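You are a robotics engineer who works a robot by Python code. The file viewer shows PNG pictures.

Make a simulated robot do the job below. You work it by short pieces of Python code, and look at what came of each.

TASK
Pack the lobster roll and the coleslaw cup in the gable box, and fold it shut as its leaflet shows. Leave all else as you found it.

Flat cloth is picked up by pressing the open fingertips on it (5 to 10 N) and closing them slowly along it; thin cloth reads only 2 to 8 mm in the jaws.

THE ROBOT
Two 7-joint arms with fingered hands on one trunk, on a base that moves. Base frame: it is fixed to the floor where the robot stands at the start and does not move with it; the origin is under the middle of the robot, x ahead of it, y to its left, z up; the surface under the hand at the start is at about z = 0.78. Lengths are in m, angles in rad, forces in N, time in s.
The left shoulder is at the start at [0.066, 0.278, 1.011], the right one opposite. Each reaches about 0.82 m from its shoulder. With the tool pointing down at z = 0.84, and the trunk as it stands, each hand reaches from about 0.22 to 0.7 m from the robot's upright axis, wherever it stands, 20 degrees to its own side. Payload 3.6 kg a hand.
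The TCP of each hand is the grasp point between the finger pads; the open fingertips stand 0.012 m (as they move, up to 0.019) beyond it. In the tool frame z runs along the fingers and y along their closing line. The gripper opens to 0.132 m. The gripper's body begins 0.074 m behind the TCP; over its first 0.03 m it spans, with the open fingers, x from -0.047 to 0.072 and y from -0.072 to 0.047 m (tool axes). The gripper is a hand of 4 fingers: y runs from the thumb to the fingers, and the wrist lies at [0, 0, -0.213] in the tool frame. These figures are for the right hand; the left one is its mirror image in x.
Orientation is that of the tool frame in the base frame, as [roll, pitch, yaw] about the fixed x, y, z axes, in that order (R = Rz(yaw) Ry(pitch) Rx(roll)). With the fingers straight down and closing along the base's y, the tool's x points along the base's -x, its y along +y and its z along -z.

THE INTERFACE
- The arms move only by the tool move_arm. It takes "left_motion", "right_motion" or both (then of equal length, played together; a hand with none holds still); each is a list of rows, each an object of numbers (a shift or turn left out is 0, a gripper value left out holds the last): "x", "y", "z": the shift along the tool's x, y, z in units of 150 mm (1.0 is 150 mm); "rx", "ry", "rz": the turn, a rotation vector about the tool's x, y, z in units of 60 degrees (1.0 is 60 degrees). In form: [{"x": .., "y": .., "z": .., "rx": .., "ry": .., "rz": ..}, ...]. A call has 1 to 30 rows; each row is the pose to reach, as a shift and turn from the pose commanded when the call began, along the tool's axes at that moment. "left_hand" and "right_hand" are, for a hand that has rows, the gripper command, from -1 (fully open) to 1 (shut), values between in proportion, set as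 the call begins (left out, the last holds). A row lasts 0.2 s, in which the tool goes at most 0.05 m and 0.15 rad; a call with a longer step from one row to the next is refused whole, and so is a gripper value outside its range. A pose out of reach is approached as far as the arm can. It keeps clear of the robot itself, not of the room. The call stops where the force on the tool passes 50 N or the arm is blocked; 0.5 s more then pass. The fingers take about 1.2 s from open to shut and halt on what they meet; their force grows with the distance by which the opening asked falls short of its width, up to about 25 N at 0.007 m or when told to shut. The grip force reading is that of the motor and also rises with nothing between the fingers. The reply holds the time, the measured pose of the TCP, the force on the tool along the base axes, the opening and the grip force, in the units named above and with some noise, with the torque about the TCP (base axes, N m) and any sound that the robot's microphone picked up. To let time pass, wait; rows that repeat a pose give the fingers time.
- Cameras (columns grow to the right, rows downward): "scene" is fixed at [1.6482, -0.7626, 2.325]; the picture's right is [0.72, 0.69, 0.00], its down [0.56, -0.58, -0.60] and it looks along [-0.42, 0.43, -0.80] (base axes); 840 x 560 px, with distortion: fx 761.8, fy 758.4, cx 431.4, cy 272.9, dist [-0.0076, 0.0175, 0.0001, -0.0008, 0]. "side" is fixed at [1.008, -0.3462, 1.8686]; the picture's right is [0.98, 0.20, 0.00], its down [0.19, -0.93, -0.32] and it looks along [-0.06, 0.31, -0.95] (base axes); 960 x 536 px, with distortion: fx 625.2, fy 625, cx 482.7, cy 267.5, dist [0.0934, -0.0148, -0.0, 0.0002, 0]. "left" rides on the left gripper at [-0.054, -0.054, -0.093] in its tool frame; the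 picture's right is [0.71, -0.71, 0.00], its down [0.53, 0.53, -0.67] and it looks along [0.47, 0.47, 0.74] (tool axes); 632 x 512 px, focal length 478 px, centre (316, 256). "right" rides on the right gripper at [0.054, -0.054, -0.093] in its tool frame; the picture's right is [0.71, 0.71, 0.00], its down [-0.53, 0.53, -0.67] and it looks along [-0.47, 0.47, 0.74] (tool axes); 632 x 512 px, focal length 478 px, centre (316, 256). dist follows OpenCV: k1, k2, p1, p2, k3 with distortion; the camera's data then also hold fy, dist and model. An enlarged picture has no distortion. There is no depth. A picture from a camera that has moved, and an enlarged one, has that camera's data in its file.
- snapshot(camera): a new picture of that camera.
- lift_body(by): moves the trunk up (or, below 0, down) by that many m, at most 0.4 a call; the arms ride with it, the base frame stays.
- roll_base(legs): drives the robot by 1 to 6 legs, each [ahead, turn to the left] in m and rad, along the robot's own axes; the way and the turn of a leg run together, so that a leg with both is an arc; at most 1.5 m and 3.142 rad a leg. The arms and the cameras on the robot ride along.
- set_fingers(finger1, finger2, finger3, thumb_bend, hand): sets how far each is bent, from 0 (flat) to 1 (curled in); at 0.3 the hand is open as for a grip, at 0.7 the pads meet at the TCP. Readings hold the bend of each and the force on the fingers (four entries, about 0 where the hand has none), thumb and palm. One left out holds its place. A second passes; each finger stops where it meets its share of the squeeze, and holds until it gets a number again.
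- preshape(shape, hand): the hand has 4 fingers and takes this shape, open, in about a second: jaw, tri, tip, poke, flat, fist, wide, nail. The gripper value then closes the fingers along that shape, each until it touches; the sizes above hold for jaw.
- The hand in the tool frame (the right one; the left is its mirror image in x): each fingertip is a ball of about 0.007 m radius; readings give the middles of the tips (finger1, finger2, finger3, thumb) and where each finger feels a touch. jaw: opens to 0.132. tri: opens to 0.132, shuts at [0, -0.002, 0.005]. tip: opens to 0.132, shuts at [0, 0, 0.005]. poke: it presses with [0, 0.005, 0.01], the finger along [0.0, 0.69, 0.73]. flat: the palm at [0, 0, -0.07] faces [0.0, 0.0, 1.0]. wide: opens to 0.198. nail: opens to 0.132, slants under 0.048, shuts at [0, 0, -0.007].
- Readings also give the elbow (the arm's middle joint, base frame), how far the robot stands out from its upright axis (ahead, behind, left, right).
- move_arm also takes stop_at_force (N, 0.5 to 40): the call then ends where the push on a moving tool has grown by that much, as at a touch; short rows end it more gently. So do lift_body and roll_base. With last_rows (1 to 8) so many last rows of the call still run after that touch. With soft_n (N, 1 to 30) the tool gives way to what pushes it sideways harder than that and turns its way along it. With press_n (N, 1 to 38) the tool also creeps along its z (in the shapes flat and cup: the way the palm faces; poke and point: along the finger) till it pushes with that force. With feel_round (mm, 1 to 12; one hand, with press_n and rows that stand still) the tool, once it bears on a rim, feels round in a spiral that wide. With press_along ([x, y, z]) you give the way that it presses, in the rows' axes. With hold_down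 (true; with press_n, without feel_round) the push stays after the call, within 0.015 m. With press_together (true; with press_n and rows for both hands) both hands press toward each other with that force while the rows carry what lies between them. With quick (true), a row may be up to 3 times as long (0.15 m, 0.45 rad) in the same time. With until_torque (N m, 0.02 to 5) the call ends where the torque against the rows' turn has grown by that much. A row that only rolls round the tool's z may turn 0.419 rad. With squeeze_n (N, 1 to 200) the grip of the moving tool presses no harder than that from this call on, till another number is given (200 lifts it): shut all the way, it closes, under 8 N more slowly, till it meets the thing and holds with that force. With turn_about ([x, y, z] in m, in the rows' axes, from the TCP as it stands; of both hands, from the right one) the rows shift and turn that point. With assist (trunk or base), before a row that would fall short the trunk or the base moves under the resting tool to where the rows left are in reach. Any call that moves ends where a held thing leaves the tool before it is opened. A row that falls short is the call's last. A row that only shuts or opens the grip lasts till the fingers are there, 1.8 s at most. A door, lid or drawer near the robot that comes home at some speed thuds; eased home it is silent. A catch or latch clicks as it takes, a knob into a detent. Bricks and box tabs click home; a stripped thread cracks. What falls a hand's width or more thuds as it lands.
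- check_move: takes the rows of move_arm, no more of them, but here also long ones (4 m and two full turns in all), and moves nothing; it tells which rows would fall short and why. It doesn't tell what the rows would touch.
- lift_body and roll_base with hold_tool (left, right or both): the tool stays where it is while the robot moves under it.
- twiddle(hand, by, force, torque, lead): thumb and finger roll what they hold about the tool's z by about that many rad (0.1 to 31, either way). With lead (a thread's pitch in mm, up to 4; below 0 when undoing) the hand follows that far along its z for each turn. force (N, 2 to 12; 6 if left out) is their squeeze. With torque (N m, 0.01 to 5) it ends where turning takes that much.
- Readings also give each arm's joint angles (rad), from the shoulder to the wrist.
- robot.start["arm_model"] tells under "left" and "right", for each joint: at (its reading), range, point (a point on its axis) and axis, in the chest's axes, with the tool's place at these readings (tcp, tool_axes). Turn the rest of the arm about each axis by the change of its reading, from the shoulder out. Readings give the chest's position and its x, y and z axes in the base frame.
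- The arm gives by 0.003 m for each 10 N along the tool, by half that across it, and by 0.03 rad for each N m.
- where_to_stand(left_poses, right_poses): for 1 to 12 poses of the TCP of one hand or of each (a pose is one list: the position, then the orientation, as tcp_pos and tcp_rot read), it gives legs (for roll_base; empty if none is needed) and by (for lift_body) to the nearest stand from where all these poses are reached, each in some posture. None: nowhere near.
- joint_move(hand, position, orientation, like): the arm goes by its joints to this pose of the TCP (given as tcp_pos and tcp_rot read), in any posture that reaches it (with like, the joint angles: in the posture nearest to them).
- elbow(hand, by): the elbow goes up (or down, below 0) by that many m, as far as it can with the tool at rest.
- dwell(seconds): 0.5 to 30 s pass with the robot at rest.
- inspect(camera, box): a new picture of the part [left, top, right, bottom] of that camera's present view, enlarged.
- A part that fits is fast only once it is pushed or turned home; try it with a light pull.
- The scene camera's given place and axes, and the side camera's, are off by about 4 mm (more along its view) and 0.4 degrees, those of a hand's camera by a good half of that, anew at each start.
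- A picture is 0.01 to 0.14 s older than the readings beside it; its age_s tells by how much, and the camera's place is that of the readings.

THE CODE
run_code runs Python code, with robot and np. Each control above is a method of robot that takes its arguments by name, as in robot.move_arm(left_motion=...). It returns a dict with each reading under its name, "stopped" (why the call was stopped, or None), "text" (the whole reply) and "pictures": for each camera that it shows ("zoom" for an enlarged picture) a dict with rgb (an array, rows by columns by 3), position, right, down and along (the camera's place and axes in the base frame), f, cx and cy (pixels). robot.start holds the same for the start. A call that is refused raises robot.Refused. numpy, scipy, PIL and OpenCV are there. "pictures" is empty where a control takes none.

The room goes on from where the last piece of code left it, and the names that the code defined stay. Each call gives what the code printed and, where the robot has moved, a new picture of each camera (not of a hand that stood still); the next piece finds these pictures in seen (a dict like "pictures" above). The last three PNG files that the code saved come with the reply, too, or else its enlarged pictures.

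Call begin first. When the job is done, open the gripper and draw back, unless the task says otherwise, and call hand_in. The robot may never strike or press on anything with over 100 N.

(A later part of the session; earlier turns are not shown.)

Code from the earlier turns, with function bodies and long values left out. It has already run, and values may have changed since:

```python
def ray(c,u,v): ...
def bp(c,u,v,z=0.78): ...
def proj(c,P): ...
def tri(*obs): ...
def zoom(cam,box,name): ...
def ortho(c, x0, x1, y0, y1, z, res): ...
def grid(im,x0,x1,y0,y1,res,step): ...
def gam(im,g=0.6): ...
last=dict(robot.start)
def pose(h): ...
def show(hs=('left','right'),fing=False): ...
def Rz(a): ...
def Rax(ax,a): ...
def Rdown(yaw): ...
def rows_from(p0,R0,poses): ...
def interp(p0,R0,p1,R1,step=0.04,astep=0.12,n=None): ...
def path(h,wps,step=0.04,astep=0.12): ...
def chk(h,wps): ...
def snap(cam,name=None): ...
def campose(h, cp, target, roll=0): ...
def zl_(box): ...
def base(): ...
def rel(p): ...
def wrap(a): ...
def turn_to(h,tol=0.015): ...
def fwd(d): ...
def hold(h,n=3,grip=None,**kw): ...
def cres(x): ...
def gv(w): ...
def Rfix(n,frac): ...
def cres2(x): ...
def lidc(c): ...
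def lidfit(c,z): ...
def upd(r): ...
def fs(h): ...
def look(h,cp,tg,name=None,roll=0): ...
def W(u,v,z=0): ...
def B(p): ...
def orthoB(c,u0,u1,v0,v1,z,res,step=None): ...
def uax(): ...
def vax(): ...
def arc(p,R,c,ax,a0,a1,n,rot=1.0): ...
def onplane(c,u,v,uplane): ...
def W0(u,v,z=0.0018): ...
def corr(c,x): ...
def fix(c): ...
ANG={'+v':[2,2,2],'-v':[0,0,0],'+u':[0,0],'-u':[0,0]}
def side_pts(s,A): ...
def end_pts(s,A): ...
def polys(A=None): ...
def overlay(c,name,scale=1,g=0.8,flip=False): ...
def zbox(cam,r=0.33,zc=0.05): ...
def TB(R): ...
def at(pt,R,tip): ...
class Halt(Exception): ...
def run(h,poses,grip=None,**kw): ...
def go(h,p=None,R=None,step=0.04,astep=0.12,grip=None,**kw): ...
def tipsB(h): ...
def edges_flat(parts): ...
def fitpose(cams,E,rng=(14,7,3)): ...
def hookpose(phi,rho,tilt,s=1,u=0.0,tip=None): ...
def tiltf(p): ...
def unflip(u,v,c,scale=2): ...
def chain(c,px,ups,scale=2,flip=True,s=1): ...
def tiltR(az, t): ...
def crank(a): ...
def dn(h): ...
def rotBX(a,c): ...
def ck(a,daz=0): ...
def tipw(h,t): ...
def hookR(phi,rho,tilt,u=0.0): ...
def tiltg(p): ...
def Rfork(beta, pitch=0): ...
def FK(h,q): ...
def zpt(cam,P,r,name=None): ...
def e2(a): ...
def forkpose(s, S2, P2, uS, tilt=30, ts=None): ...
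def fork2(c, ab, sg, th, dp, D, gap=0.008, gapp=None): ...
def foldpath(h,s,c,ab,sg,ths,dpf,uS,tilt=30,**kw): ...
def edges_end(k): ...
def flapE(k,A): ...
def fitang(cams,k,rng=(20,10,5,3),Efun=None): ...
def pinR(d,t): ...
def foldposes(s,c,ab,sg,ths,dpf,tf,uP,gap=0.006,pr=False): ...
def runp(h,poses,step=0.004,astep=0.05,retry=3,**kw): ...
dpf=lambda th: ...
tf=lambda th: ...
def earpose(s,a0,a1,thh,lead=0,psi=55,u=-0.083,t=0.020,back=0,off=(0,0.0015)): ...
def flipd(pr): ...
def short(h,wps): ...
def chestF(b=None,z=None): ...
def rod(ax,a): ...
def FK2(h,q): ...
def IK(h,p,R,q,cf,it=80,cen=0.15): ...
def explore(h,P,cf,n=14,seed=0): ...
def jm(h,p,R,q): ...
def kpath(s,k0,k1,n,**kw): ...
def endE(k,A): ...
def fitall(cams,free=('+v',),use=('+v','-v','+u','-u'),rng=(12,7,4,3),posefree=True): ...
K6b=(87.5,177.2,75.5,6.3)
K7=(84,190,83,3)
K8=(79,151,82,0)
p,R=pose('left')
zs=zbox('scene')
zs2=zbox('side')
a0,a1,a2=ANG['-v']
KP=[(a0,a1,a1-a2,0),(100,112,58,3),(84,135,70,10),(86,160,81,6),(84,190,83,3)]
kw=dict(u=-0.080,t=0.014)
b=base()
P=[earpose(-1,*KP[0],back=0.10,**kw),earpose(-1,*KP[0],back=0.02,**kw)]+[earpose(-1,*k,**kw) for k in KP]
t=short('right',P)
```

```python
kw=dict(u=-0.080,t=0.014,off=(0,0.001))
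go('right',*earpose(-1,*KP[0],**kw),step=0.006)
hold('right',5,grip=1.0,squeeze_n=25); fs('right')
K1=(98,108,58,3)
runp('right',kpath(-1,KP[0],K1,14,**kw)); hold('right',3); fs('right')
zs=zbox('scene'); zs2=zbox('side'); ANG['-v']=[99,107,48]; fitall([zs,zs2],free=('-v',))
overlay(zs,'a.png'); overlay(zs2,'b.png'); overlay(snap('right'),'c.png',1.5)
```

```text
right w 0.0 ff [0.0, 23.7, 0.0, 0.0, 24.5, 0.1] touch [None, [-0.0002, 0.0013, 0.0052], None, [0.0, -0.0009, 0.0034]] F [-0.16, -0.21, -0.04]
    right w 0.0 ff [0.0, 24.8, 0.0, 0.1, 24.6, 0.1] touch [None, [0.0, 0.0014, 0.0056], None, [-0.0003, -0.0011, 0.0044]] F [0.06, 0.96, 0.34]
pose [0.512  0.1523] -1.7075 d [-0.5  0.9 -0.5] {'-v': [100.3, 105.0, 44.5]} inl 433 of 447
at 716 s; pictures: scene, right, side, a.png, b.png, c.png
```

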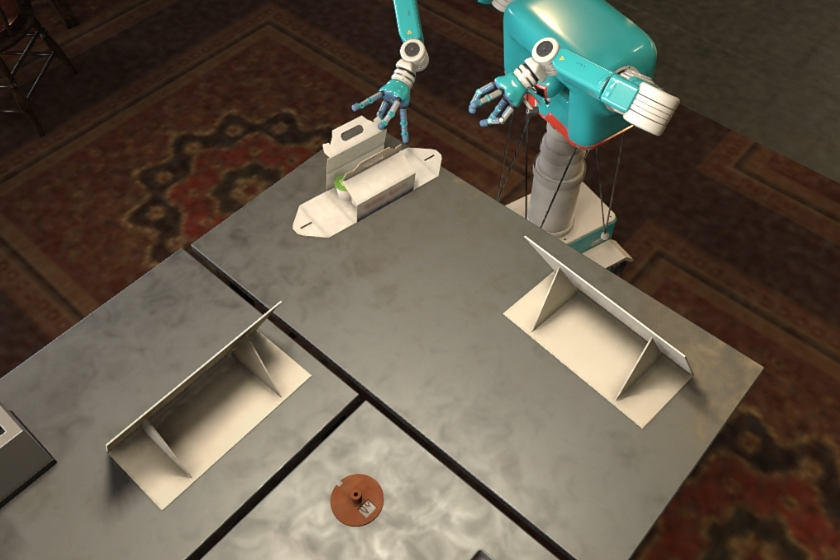

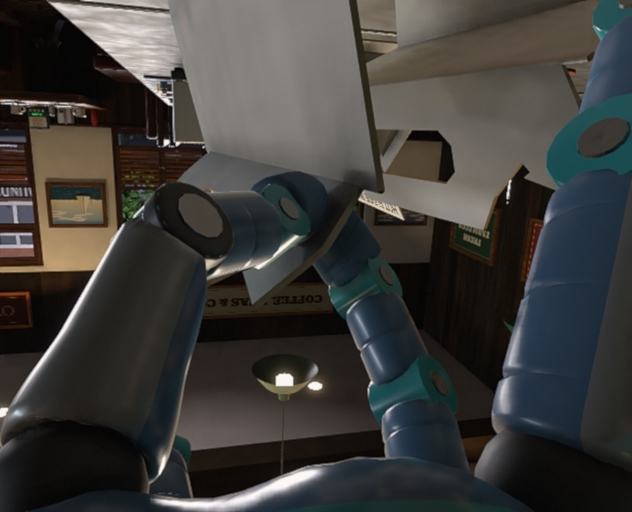

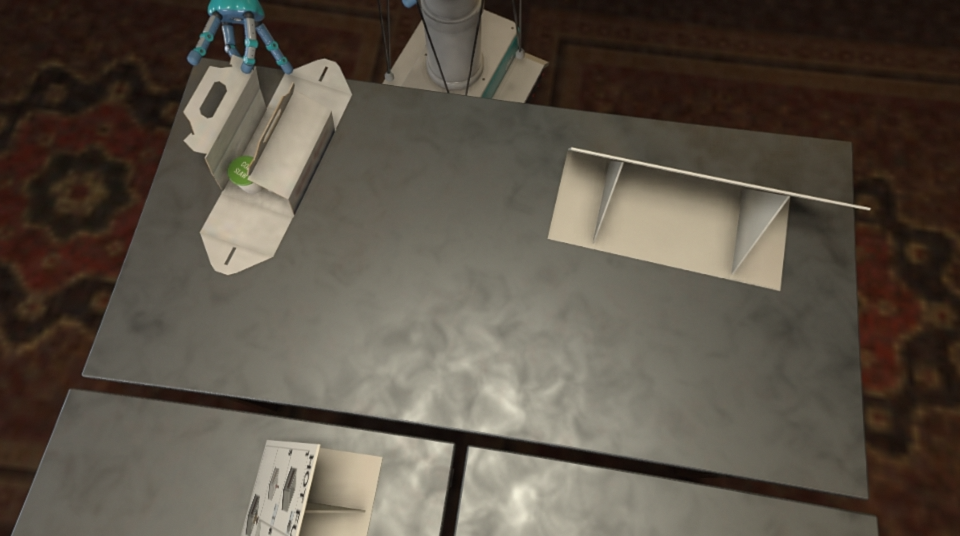

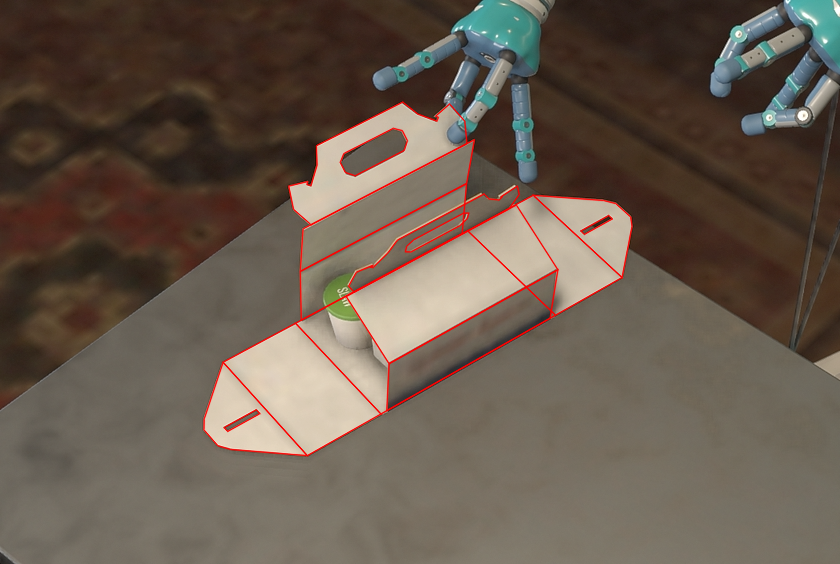

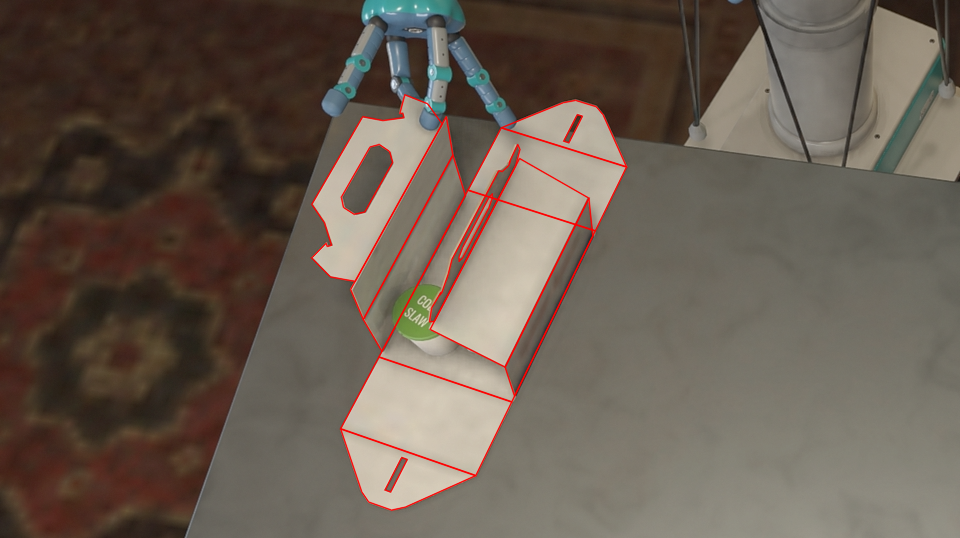

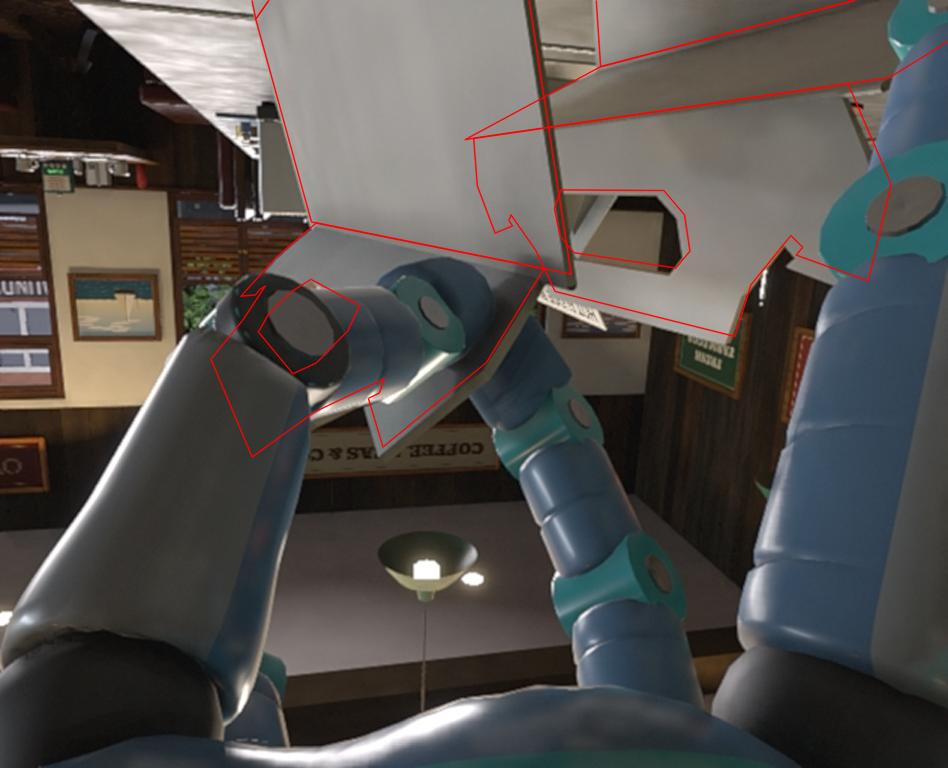

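```python
K2=(94,116,58,8); K3=(89,124,60,14); K4=(85,131,64,14)
for pr in kpath(-1,K1,K2,1,**kw)+kpath(-1,K2,K3,2,**kw):
    runp('right',[pr],step=0.002,astep=0.03); hold('right',2); fs('right')
    if last['right_mean force'][2]>13: break
zs=zbox('scene'); zs2=zbox('side'); ANG['-v']=[97,114,55]; fitall([zs,zs2],free=('-v',))
overlay(zs,'a.png'); overlay(snap('right'),'c.png',1.5)
```

```text
right w 0.0 ff [0.0, 26.9, 0.0, 0.0, 23.6, 0.1] touch [None, [0.0018, 0.0009, 0.0056], None, [-0.0007, -0.0011, 0.0035]] F [0.61, -1.38, 4.6]
    right w 0.0 ff [0.0, 29.2, 0.0, 0.0, 22.8, 0.1] touch [None, [0.0015, 0.0024, 0.0057], None, [-0.0009, -0.0012, 0.0041]] F [1.5, -3.93, 8.03]
    right w 0.0 ff [0.0, 26.6, 0.0, 0.0, 23.5, 0.0] touch [None, [0.0013, 0.0007, 0.0051], None, [-0.0008, -0.0004, 0.004]] F [0.8, -2.2, 4.84]
pose [0.5102 0.1542] -1.7121 d [-1.8  1.8 -0.3] {'-v': [87.3, 125.5, 63.7]} inl 420 of 443
at 721 s; pictures: scene, right, side, a.png, c.png
```

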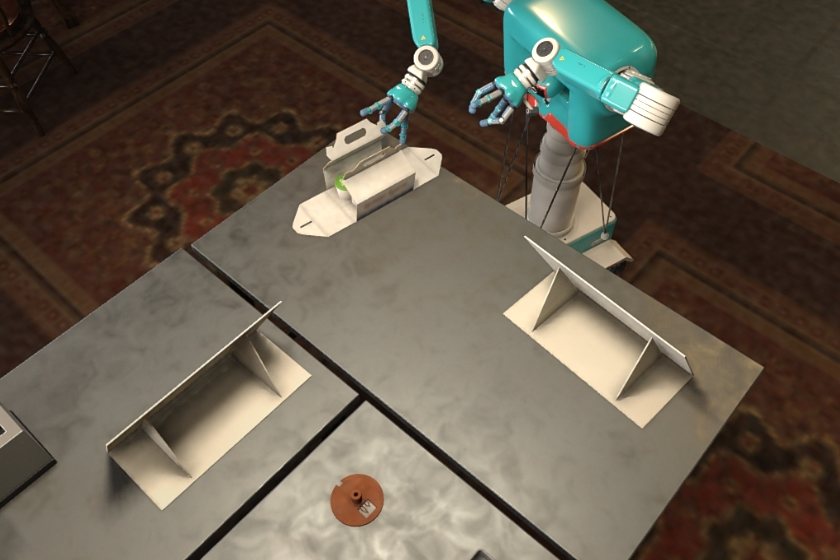

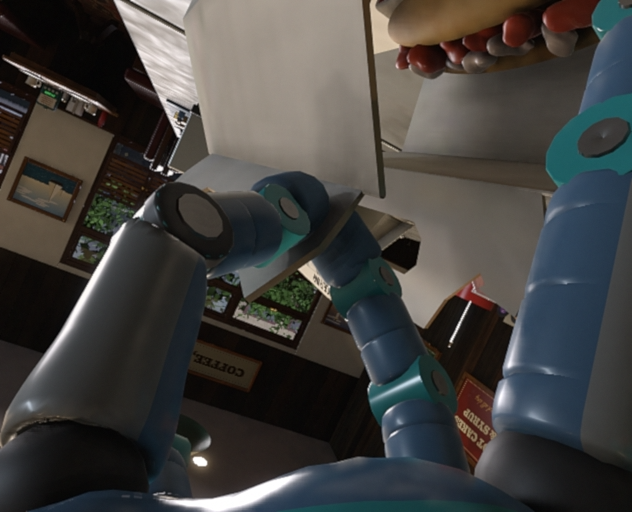

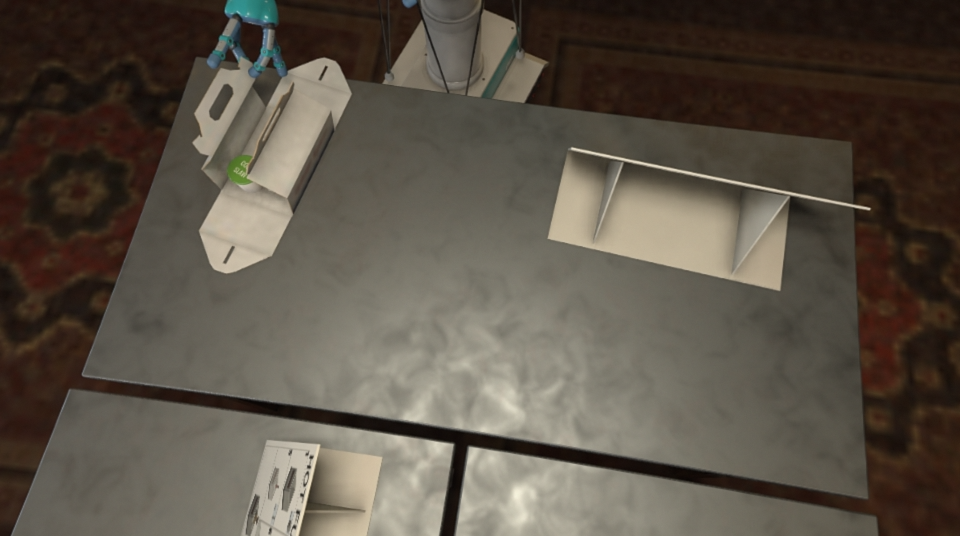

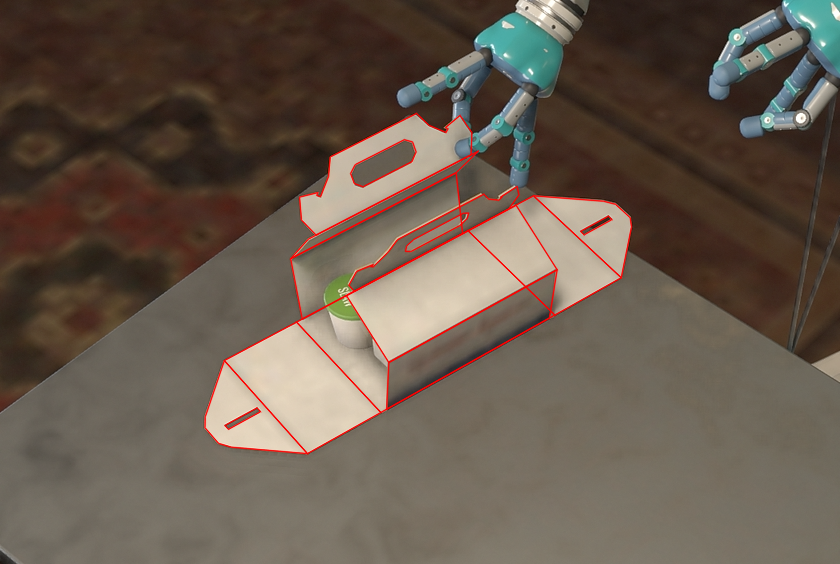

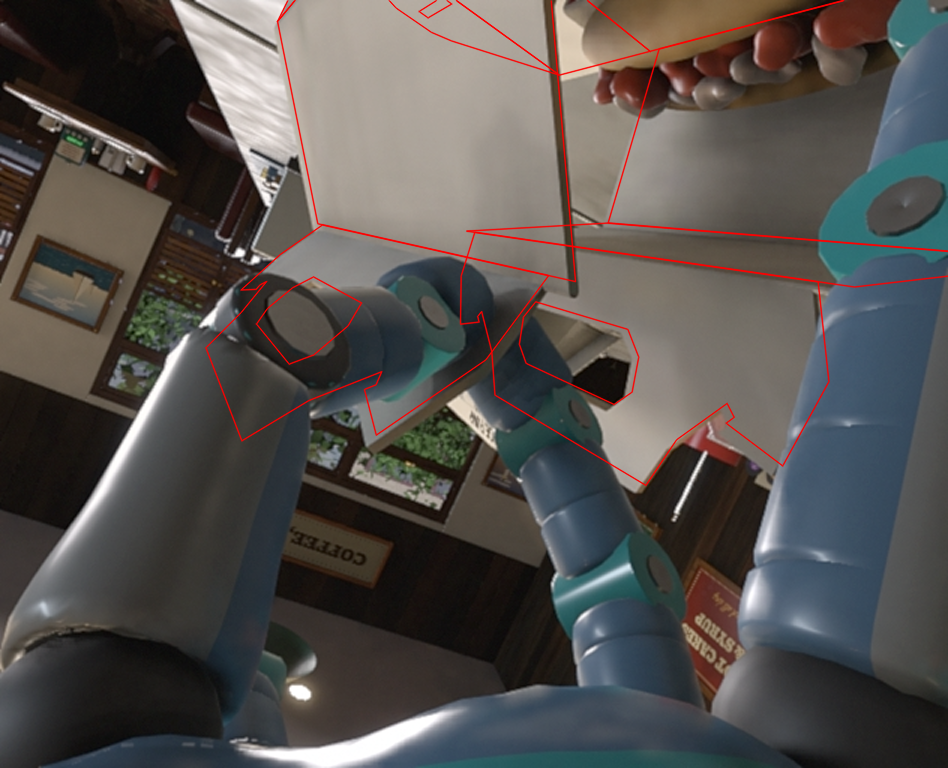

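```python
K3b=(87.3,125.5,62,14.5); print(earpose(-1,*K3b,**kw)[0]-pose('right')[0])
K5=(85,150,78,9); K6=(85,175,83,5); K7=(84,190,83,3); K8=(79,151,82,0)
runp('right',kpath(-1,K3b,K5,8,**kw),step=0.003); fs('right')
runp('right',kpath(-1,K5,K6,8,**kw),step=0.003); fs('right')
runp('right',kpath(-1,K6,K7,5,**kw),step=0.003); hold('right',5); fs('right'); print(tipsB('right'))
zs=zbox('scene'); zs2=zbox('side'); ANG['-v']=[85,188,106]; fitall([zs,zs2],free=('-v','+v')); overlay(zs2,'a.png')
runp('right',kpath(-1,K7,K8,10,**kw),step=0.004); hold('right',3); fs('right')
hold('right',4,grip=gv(0.018)); fs('right')
p,R=pose('right'); runp('right',[(p-R[:,2]*0.05,R)],step=0.01)
go('right',p-R[:,2]*0.12+[-0.04,0,0.04],R)
zs=zbox('scene'); zs2=zbox('side'); ANG['-v']=[79,151,71]; fitall([zs,zs2],free=('-v','+v'))
overlay(zs,'b.png'); overlay(zs2,'c.png')
```

```text
[-0.0014  0.0002  0.0001]
    right w 0.0 ff [0.0, 24.4, 0.1, 0.1, 22.8, 0.1] touch [None, [0.0005, 0.0011, 0.0045], None, [0.0002, -0.0011, 0.0047]] F [0.1, -1.6, 2.5]
    right w 0.0 ff [0.0, 23.7, 0.1, 0.0, 23.1, 0.0] touch [None, [0.0008, 0.0008, 0.005], None, [0.0001, -0.0002, 0.0036]] F [0.7, -0.2, 2.0]
    right w 0.0 ff [0.1, 23.7, 0.1, 0.0, 23.4, 0.0] touch [None, [-0.0004, 0.002, 0.0052], None, [0.0008, -0.0014, 0.0042]] F [0.93, 0.35, 1.57]
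[[-0.1326 -0.029   0.0171]
 [-0.0791 -0.0012  0.0788]
 [-0.0342  0.017   0.145 ]
 [-0.0801 -0.0091  0.0816]]
pose [0.5087 0.1553] -1.7049 d [-1.4  1.1  0.4] {'-v': [85.2, 190.1, 109.8], '+v': [77.6, 150.3, 69.9]} inl 363 of 430
    right w 0.0 ff [0.1, 23.3, 0.0, 0.0, 23.2, 0.0] touch [None, [0.0007, 0.002, 0.0049], None, [-0.0001, -0.0008, 0.0042]] F [-0.1, 0.84, 0.32]
    right w 0.0171 ff [0.0, 0.0, 0.0, 0.1, 0.0, 0.0] touch None F [0.13, 0.32, -0.01]
pose [0.5085 0.1566] -1.7037 d [-0.2  1.3  0.1] {'-v': [77.2, 151.3, 73.1], '+v': [77.7, 148.4, 69.5]} inl 399 of 423
at 741 s; pictures: scene, right, side, a.png, b.png, c.png
```

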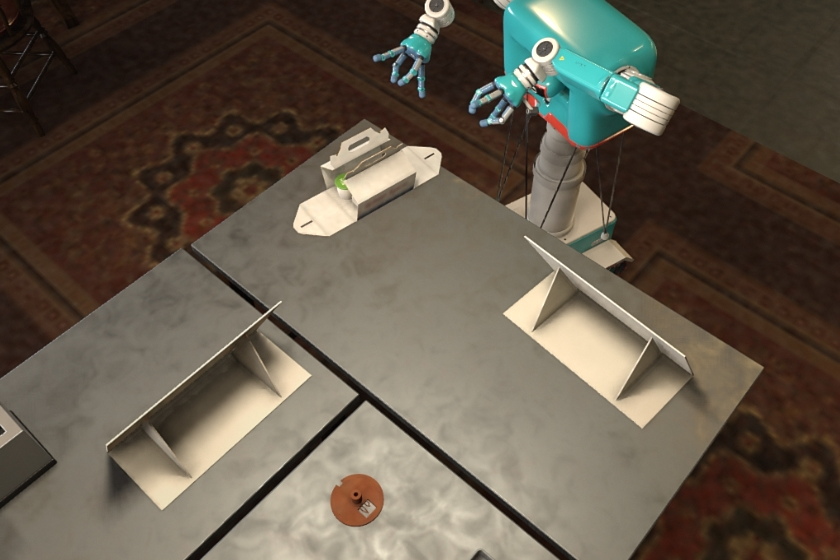

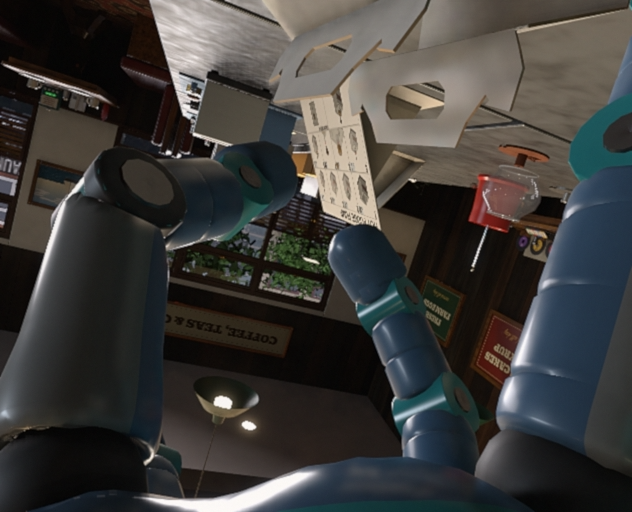

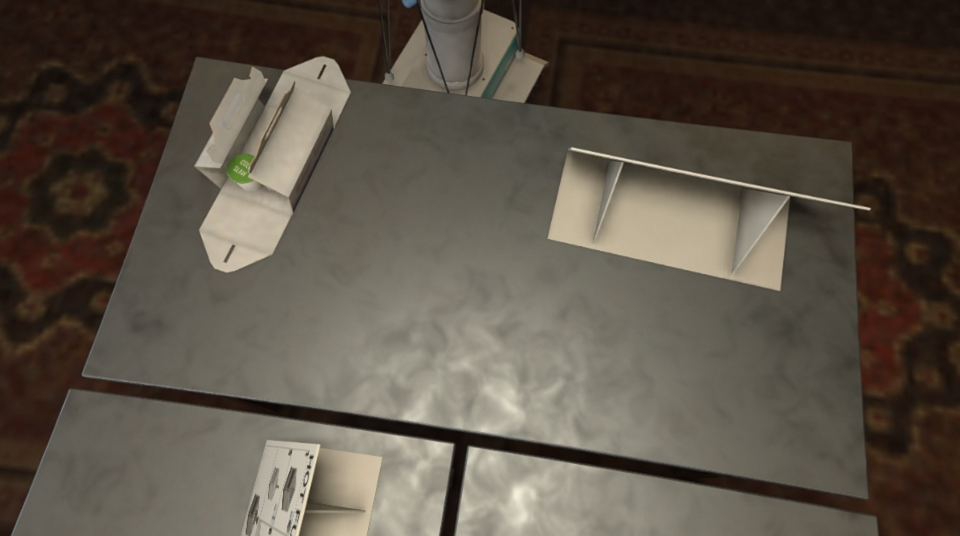

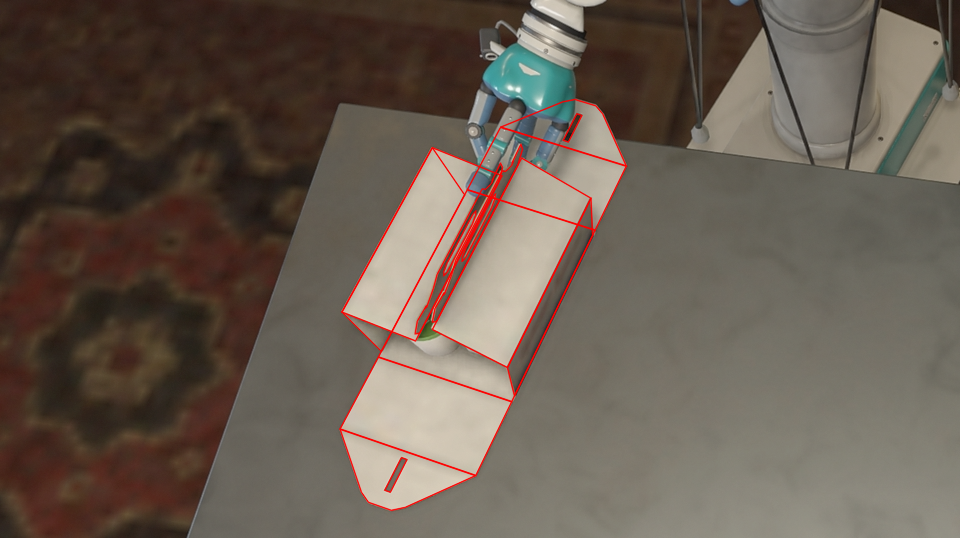

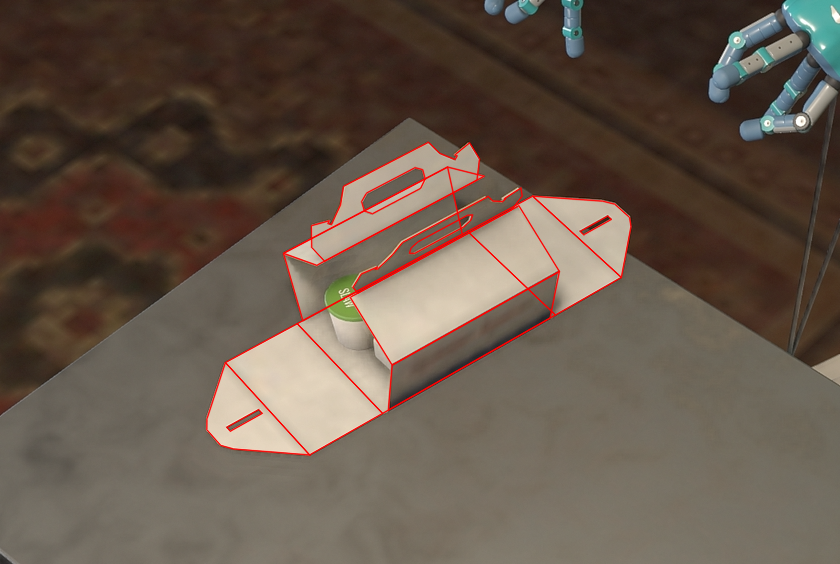

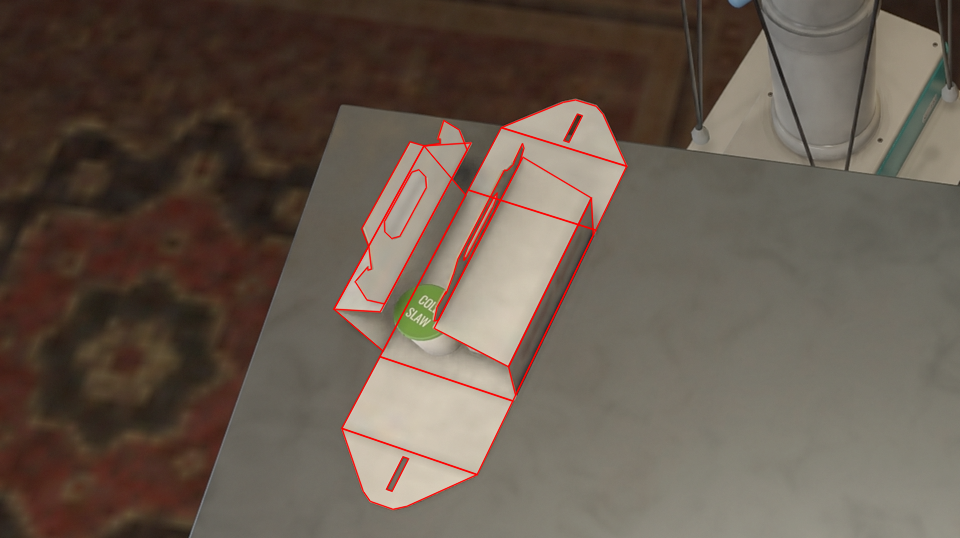

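```python
hold('right',4,grip=gv(0.033)); TH=np.array(last['right_fingertips'][3]); print(TH)
def Rpeg(yaw,tilt=33,s=-1):
    R=Rfork(0)@Rax([1,0,0],np.radians(tilt))
    return Rz(np.radians(yaw)+(0 if s<0 else np.pi))@R
def endarc(phi,rho=0.129,gap=0.0065,yaw=25,tilt=33,s=-1,v=0.0,tip=None):
    q=np.array([0.101,0.001])+rho*e2(phi)+gap*e2(phi-90); R=Rpeg(yaw,tilt,s)
    return at(W(s*q[0],v,q[1]),R,TH if tip is None else tip),R
p0,R0=endarc(0,gap=0.016)
P=[(p0-uax()*0.035+[-0.03,0,0.10],R0),(p0-uax()*0.035,R0),(p0,R0)]+[endarc(a) for a in (0,30,60,93)]
print(p0,W(-0.23,0),short('right',P))
```

```text
[-0.0005 -0.0231  0.0052]
[0.5419 0.3768 0.7862] [0.539  0.3845 0.779 ] every row is in reach
at 742 s; pictures: scene, right, side
```

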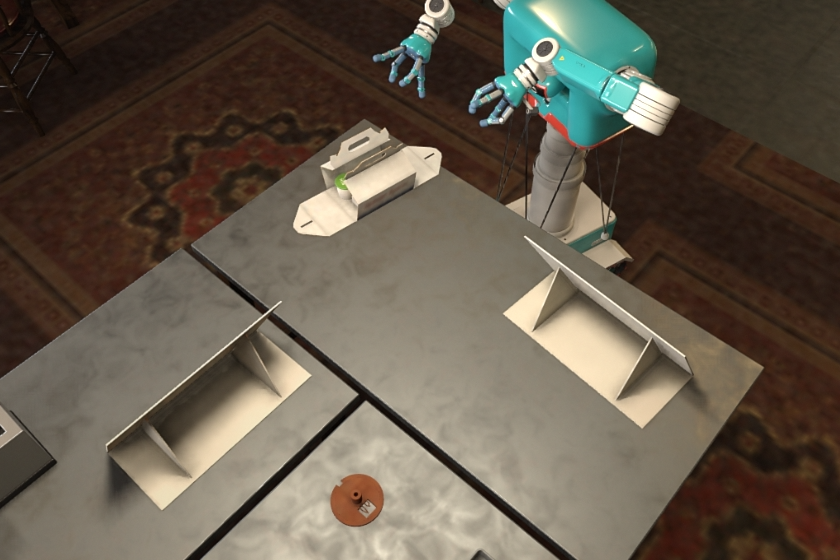

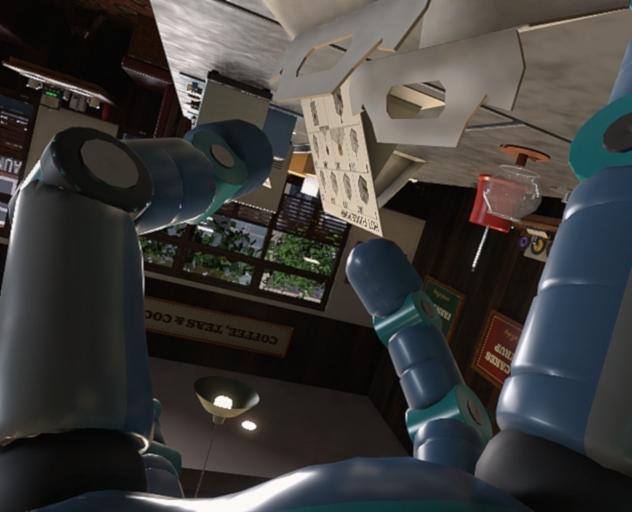

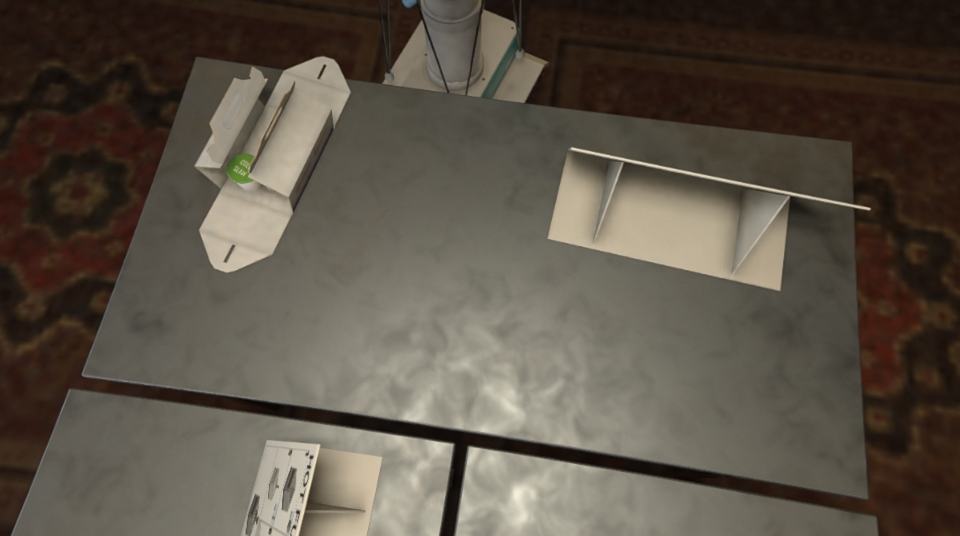

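```python
go('right',*P[0]); go('right',*P[1],step=0.025); go('right',*P[2],step=0.01)
print(tipsB('right')); fs('right'); overlay(snap('right'),'a.png',1.5)
z1=zpt('scene',W(-0.2,0,0.02),0.16); overlay(z1,'b.png')
```

```text
[[-0.2655  0.0841  0.0108]
 [-0.2067  0.01    0.0245]
 [-0.1871 -0.08    0.0095]
 [-0.2291 -0.0006 -0.0143]]
    right w 0.0323 ff [0.1, 0.0, 0.1, 0.0, 0.1, 0.0] touch None F [-0.6, 0.2, 0.0]
at 747 s; pictures: scene, right, side, a.png, b.png
```

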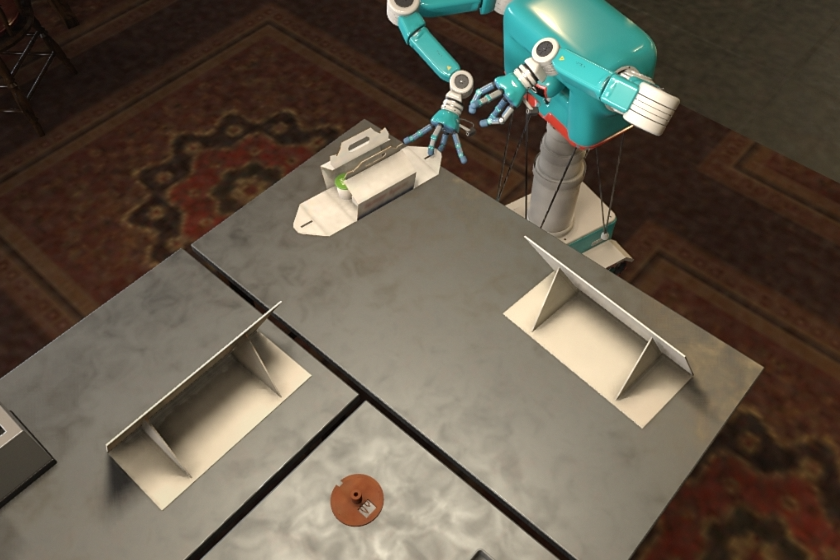

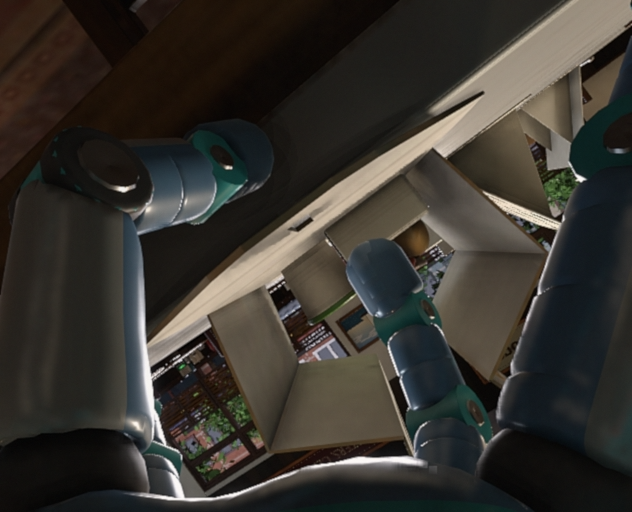

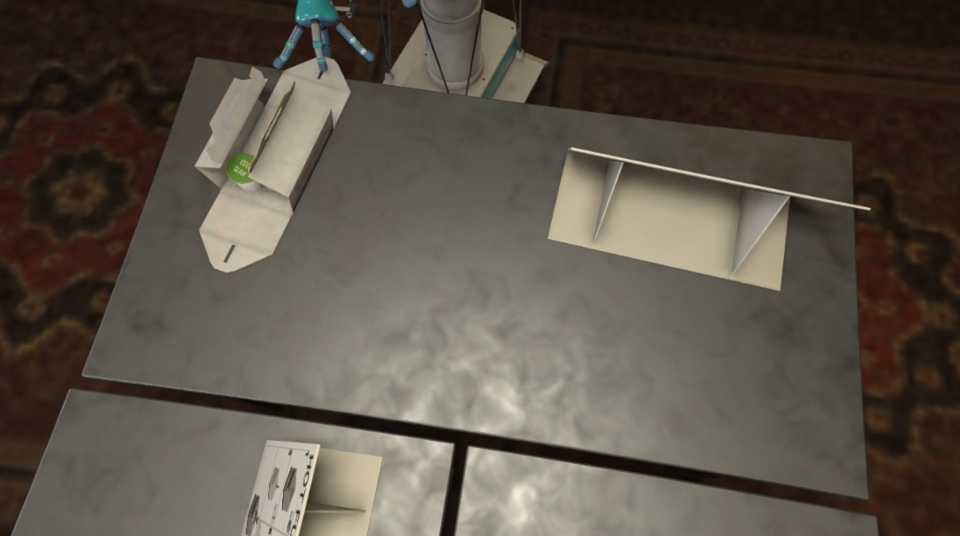

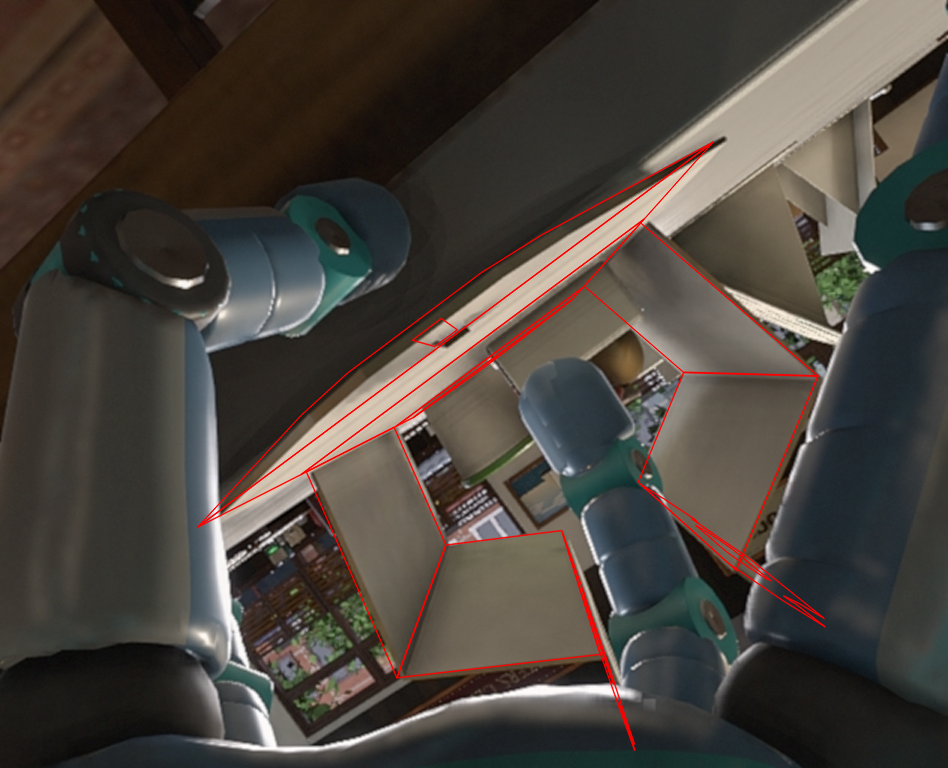

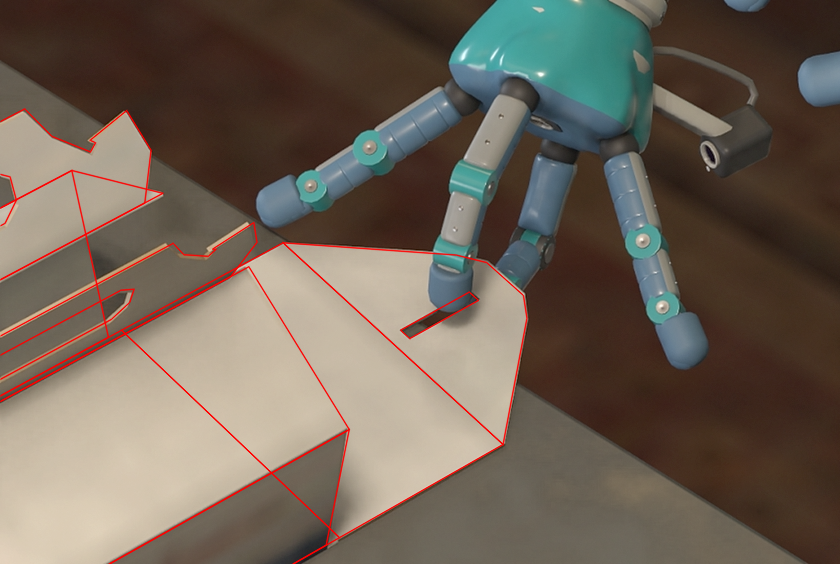

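```python
runp('right',[endarc(a,rho=0.127) for a in range(0,71,5)],step=0.006); hold('right',2); fs('right')
zs=zbox('scene'); zs2=zbox('side'); ANG['-u']=[66,72]; fitall([zs,zs2],free=('-u',))
overlay(zs,'a.png'); overlay(zs2,'b.png'); overlay(snap('right'),'c.png',1.5); print(tipsB('right'))
```

```text
right w 0.0313 ff [0.1, 0.0, 0.1, 0.0, 0.5, 0.1] touch [None, None, None, [-0.0021, -0.0182, 0.009]] F [0.02, 0.14, 0.02]
pose [0.5084 0.1564] -1.703 d [-0.1 -0.2  0. ] {'-u': [69.3, 72.1]} inl 401 of 420
[[-0.1858  0.0859  0.1435]
 [-0.1271  0.0118  0.1572]
 [-0.1075 -0.0782  0.1422]
 [-0.1491  0.002   0.1185]]
at 754 s; pictures: scene, right, side, a.png, b.png, c.png
```

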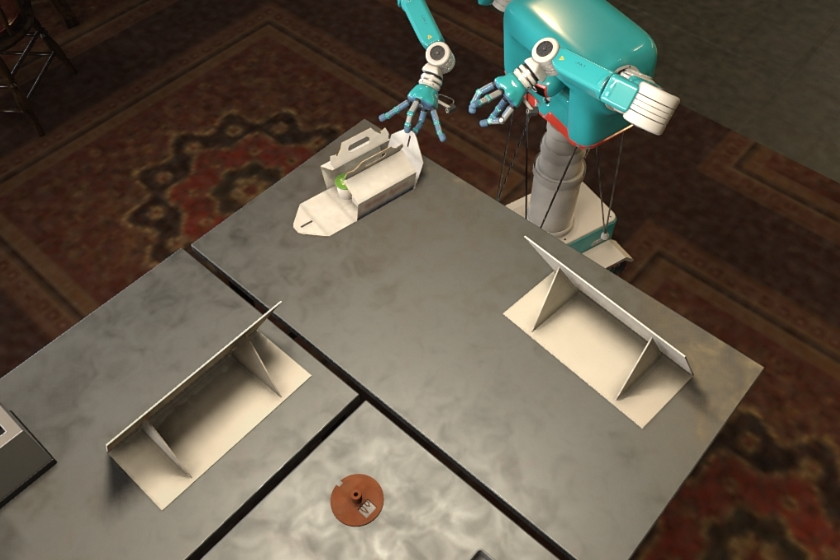

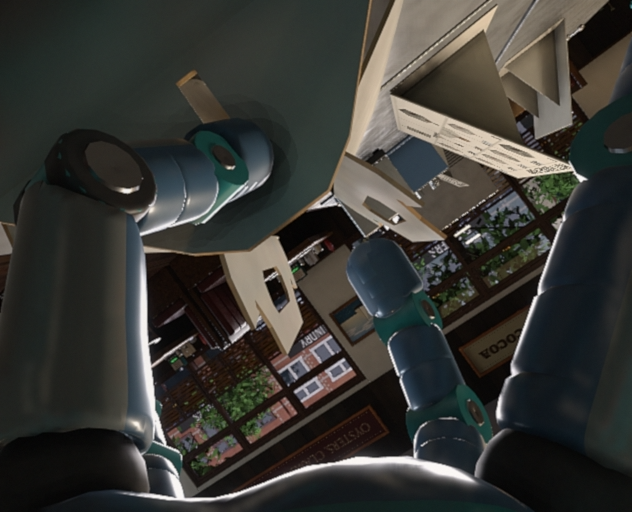

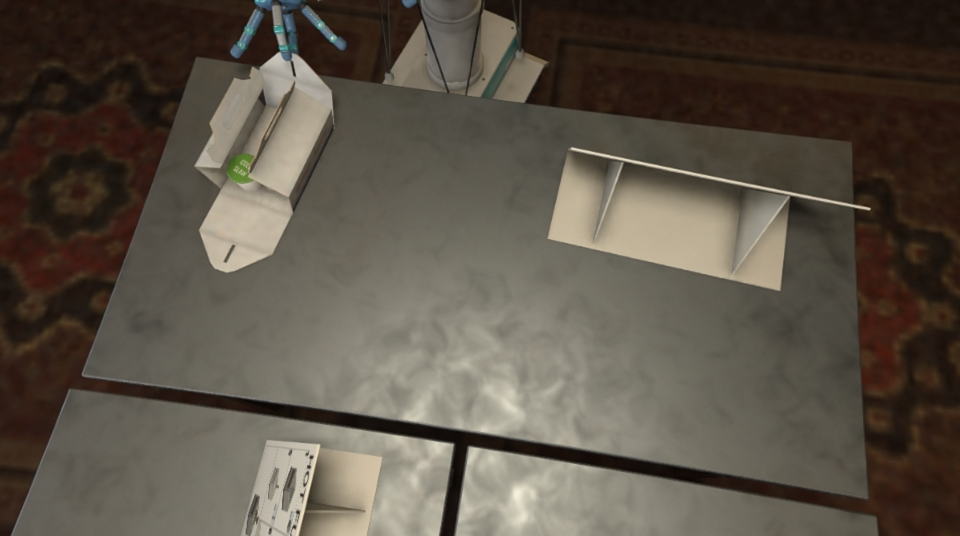

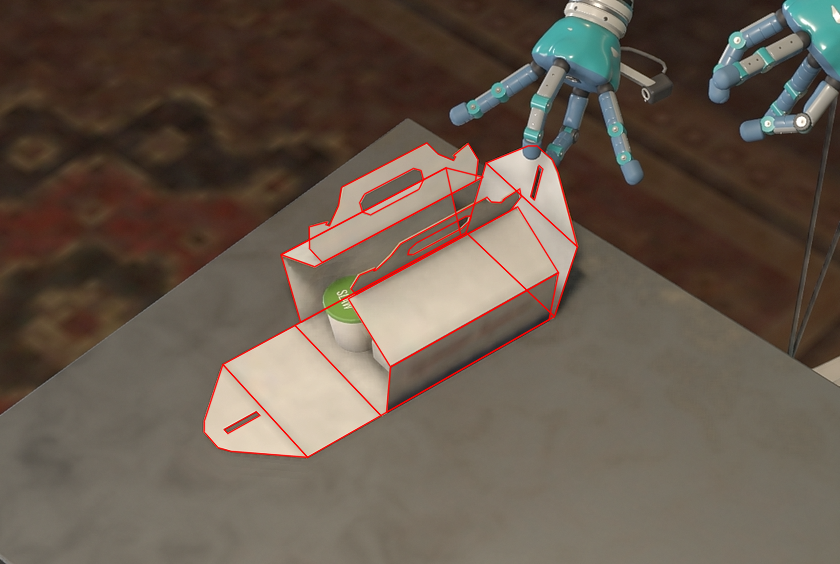

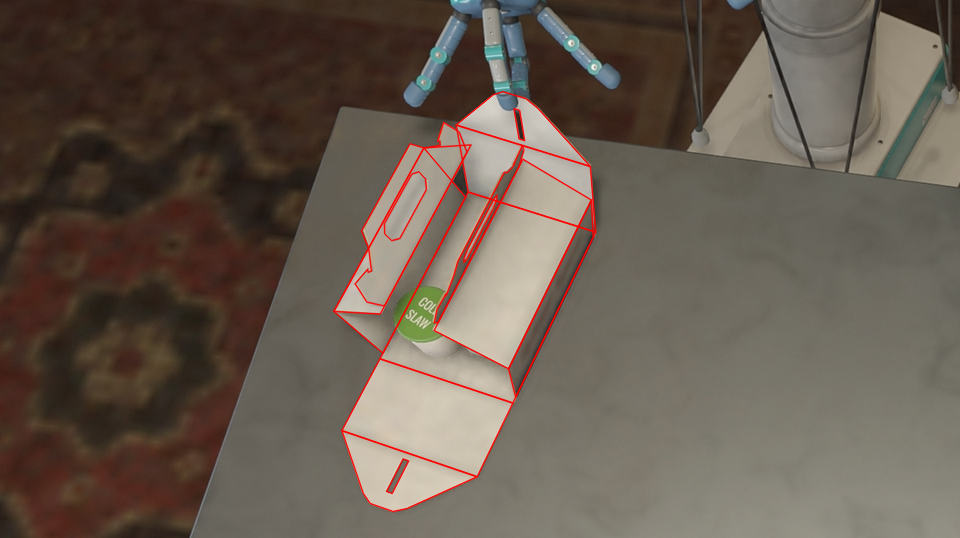

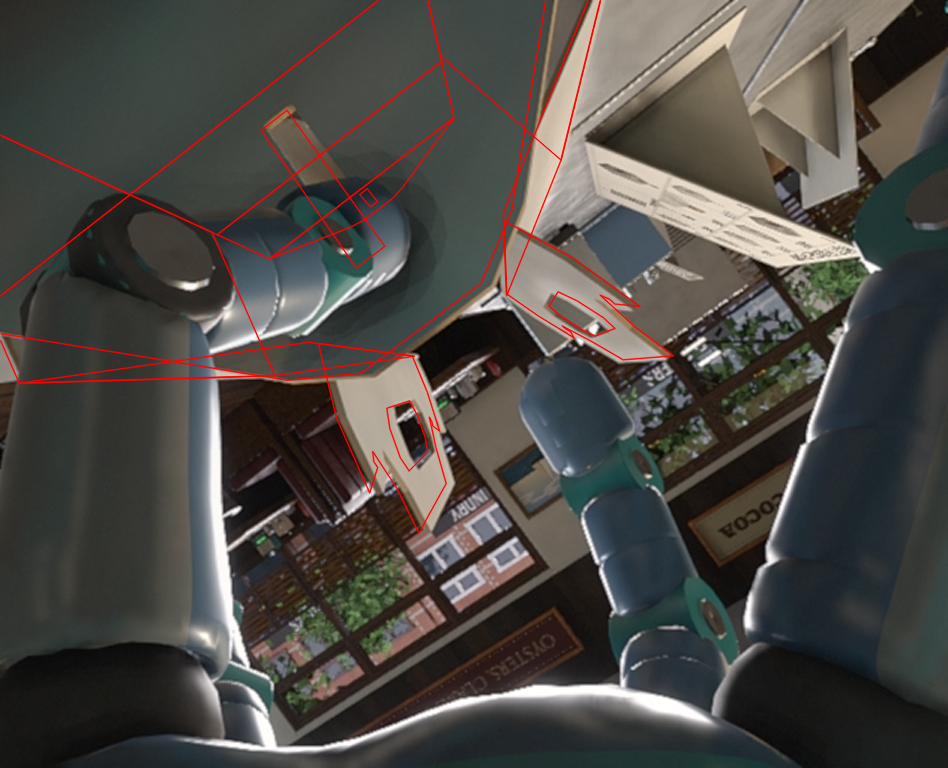

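```python
runp('right',[endarc(a,rho=0.127) for a in (75,80,85,89,92,94.5)],step=0.004); hold('right',10); fs('right')
zs=zbox('scene'); zs2=zbox('side'); ANG['-u']=[93,95]; fitall([zs,zs2],free=('-u',))
overlay(zs,'a.png')
runp('right',[endarc(a,rho=0.127) for a in range(90,59,-5)],step=0.006); fs('right')
p,R=pose('right'); runp('right',[(p-uax()*0.03-[0,0,0.005],R),(p-uax()*0.07+[-0.03,0,0.02],R)],step=0.012)
zs=zbox('scene'); zs2=zbox('side'); ANG['-u']=[65,65]; fitall([zs,zs2],free=('-u','+v','-v'))
overlay(zs,'b.png'); overlay(zs2,'c.png')
```

```text
right w 0.032 ff [0.1, 0.0, 0.0, 0.0, 0.8, 0.0] touch [None, None, None, [-0.0033, -0.0233, 0.0109]] F [0.27, 0.44, 0.4]
pose [0.5081 0.152 ] -1.7028 d [-0.3 -4.4  0. ] {'-u': [92.9, 92.3]} inl 372 of 404
    right w 0.0321 ff [0.0, 0.0, 0.0, 0.0, 0.0, 0.0] touch None F [0.2, 0.5, -0.4]
pose [0.5074 0.152 ] -1.6984 d [-0.7  0.   0.2] {'-u': [63.5, 63.6], '+v': [77.2, 149.1, 70.0], '-v': [78.0, 150.8, 73.1]} inl 412 of 430
at 765 s; pictures: scene, right, side, a.png, b.png, c.png
```

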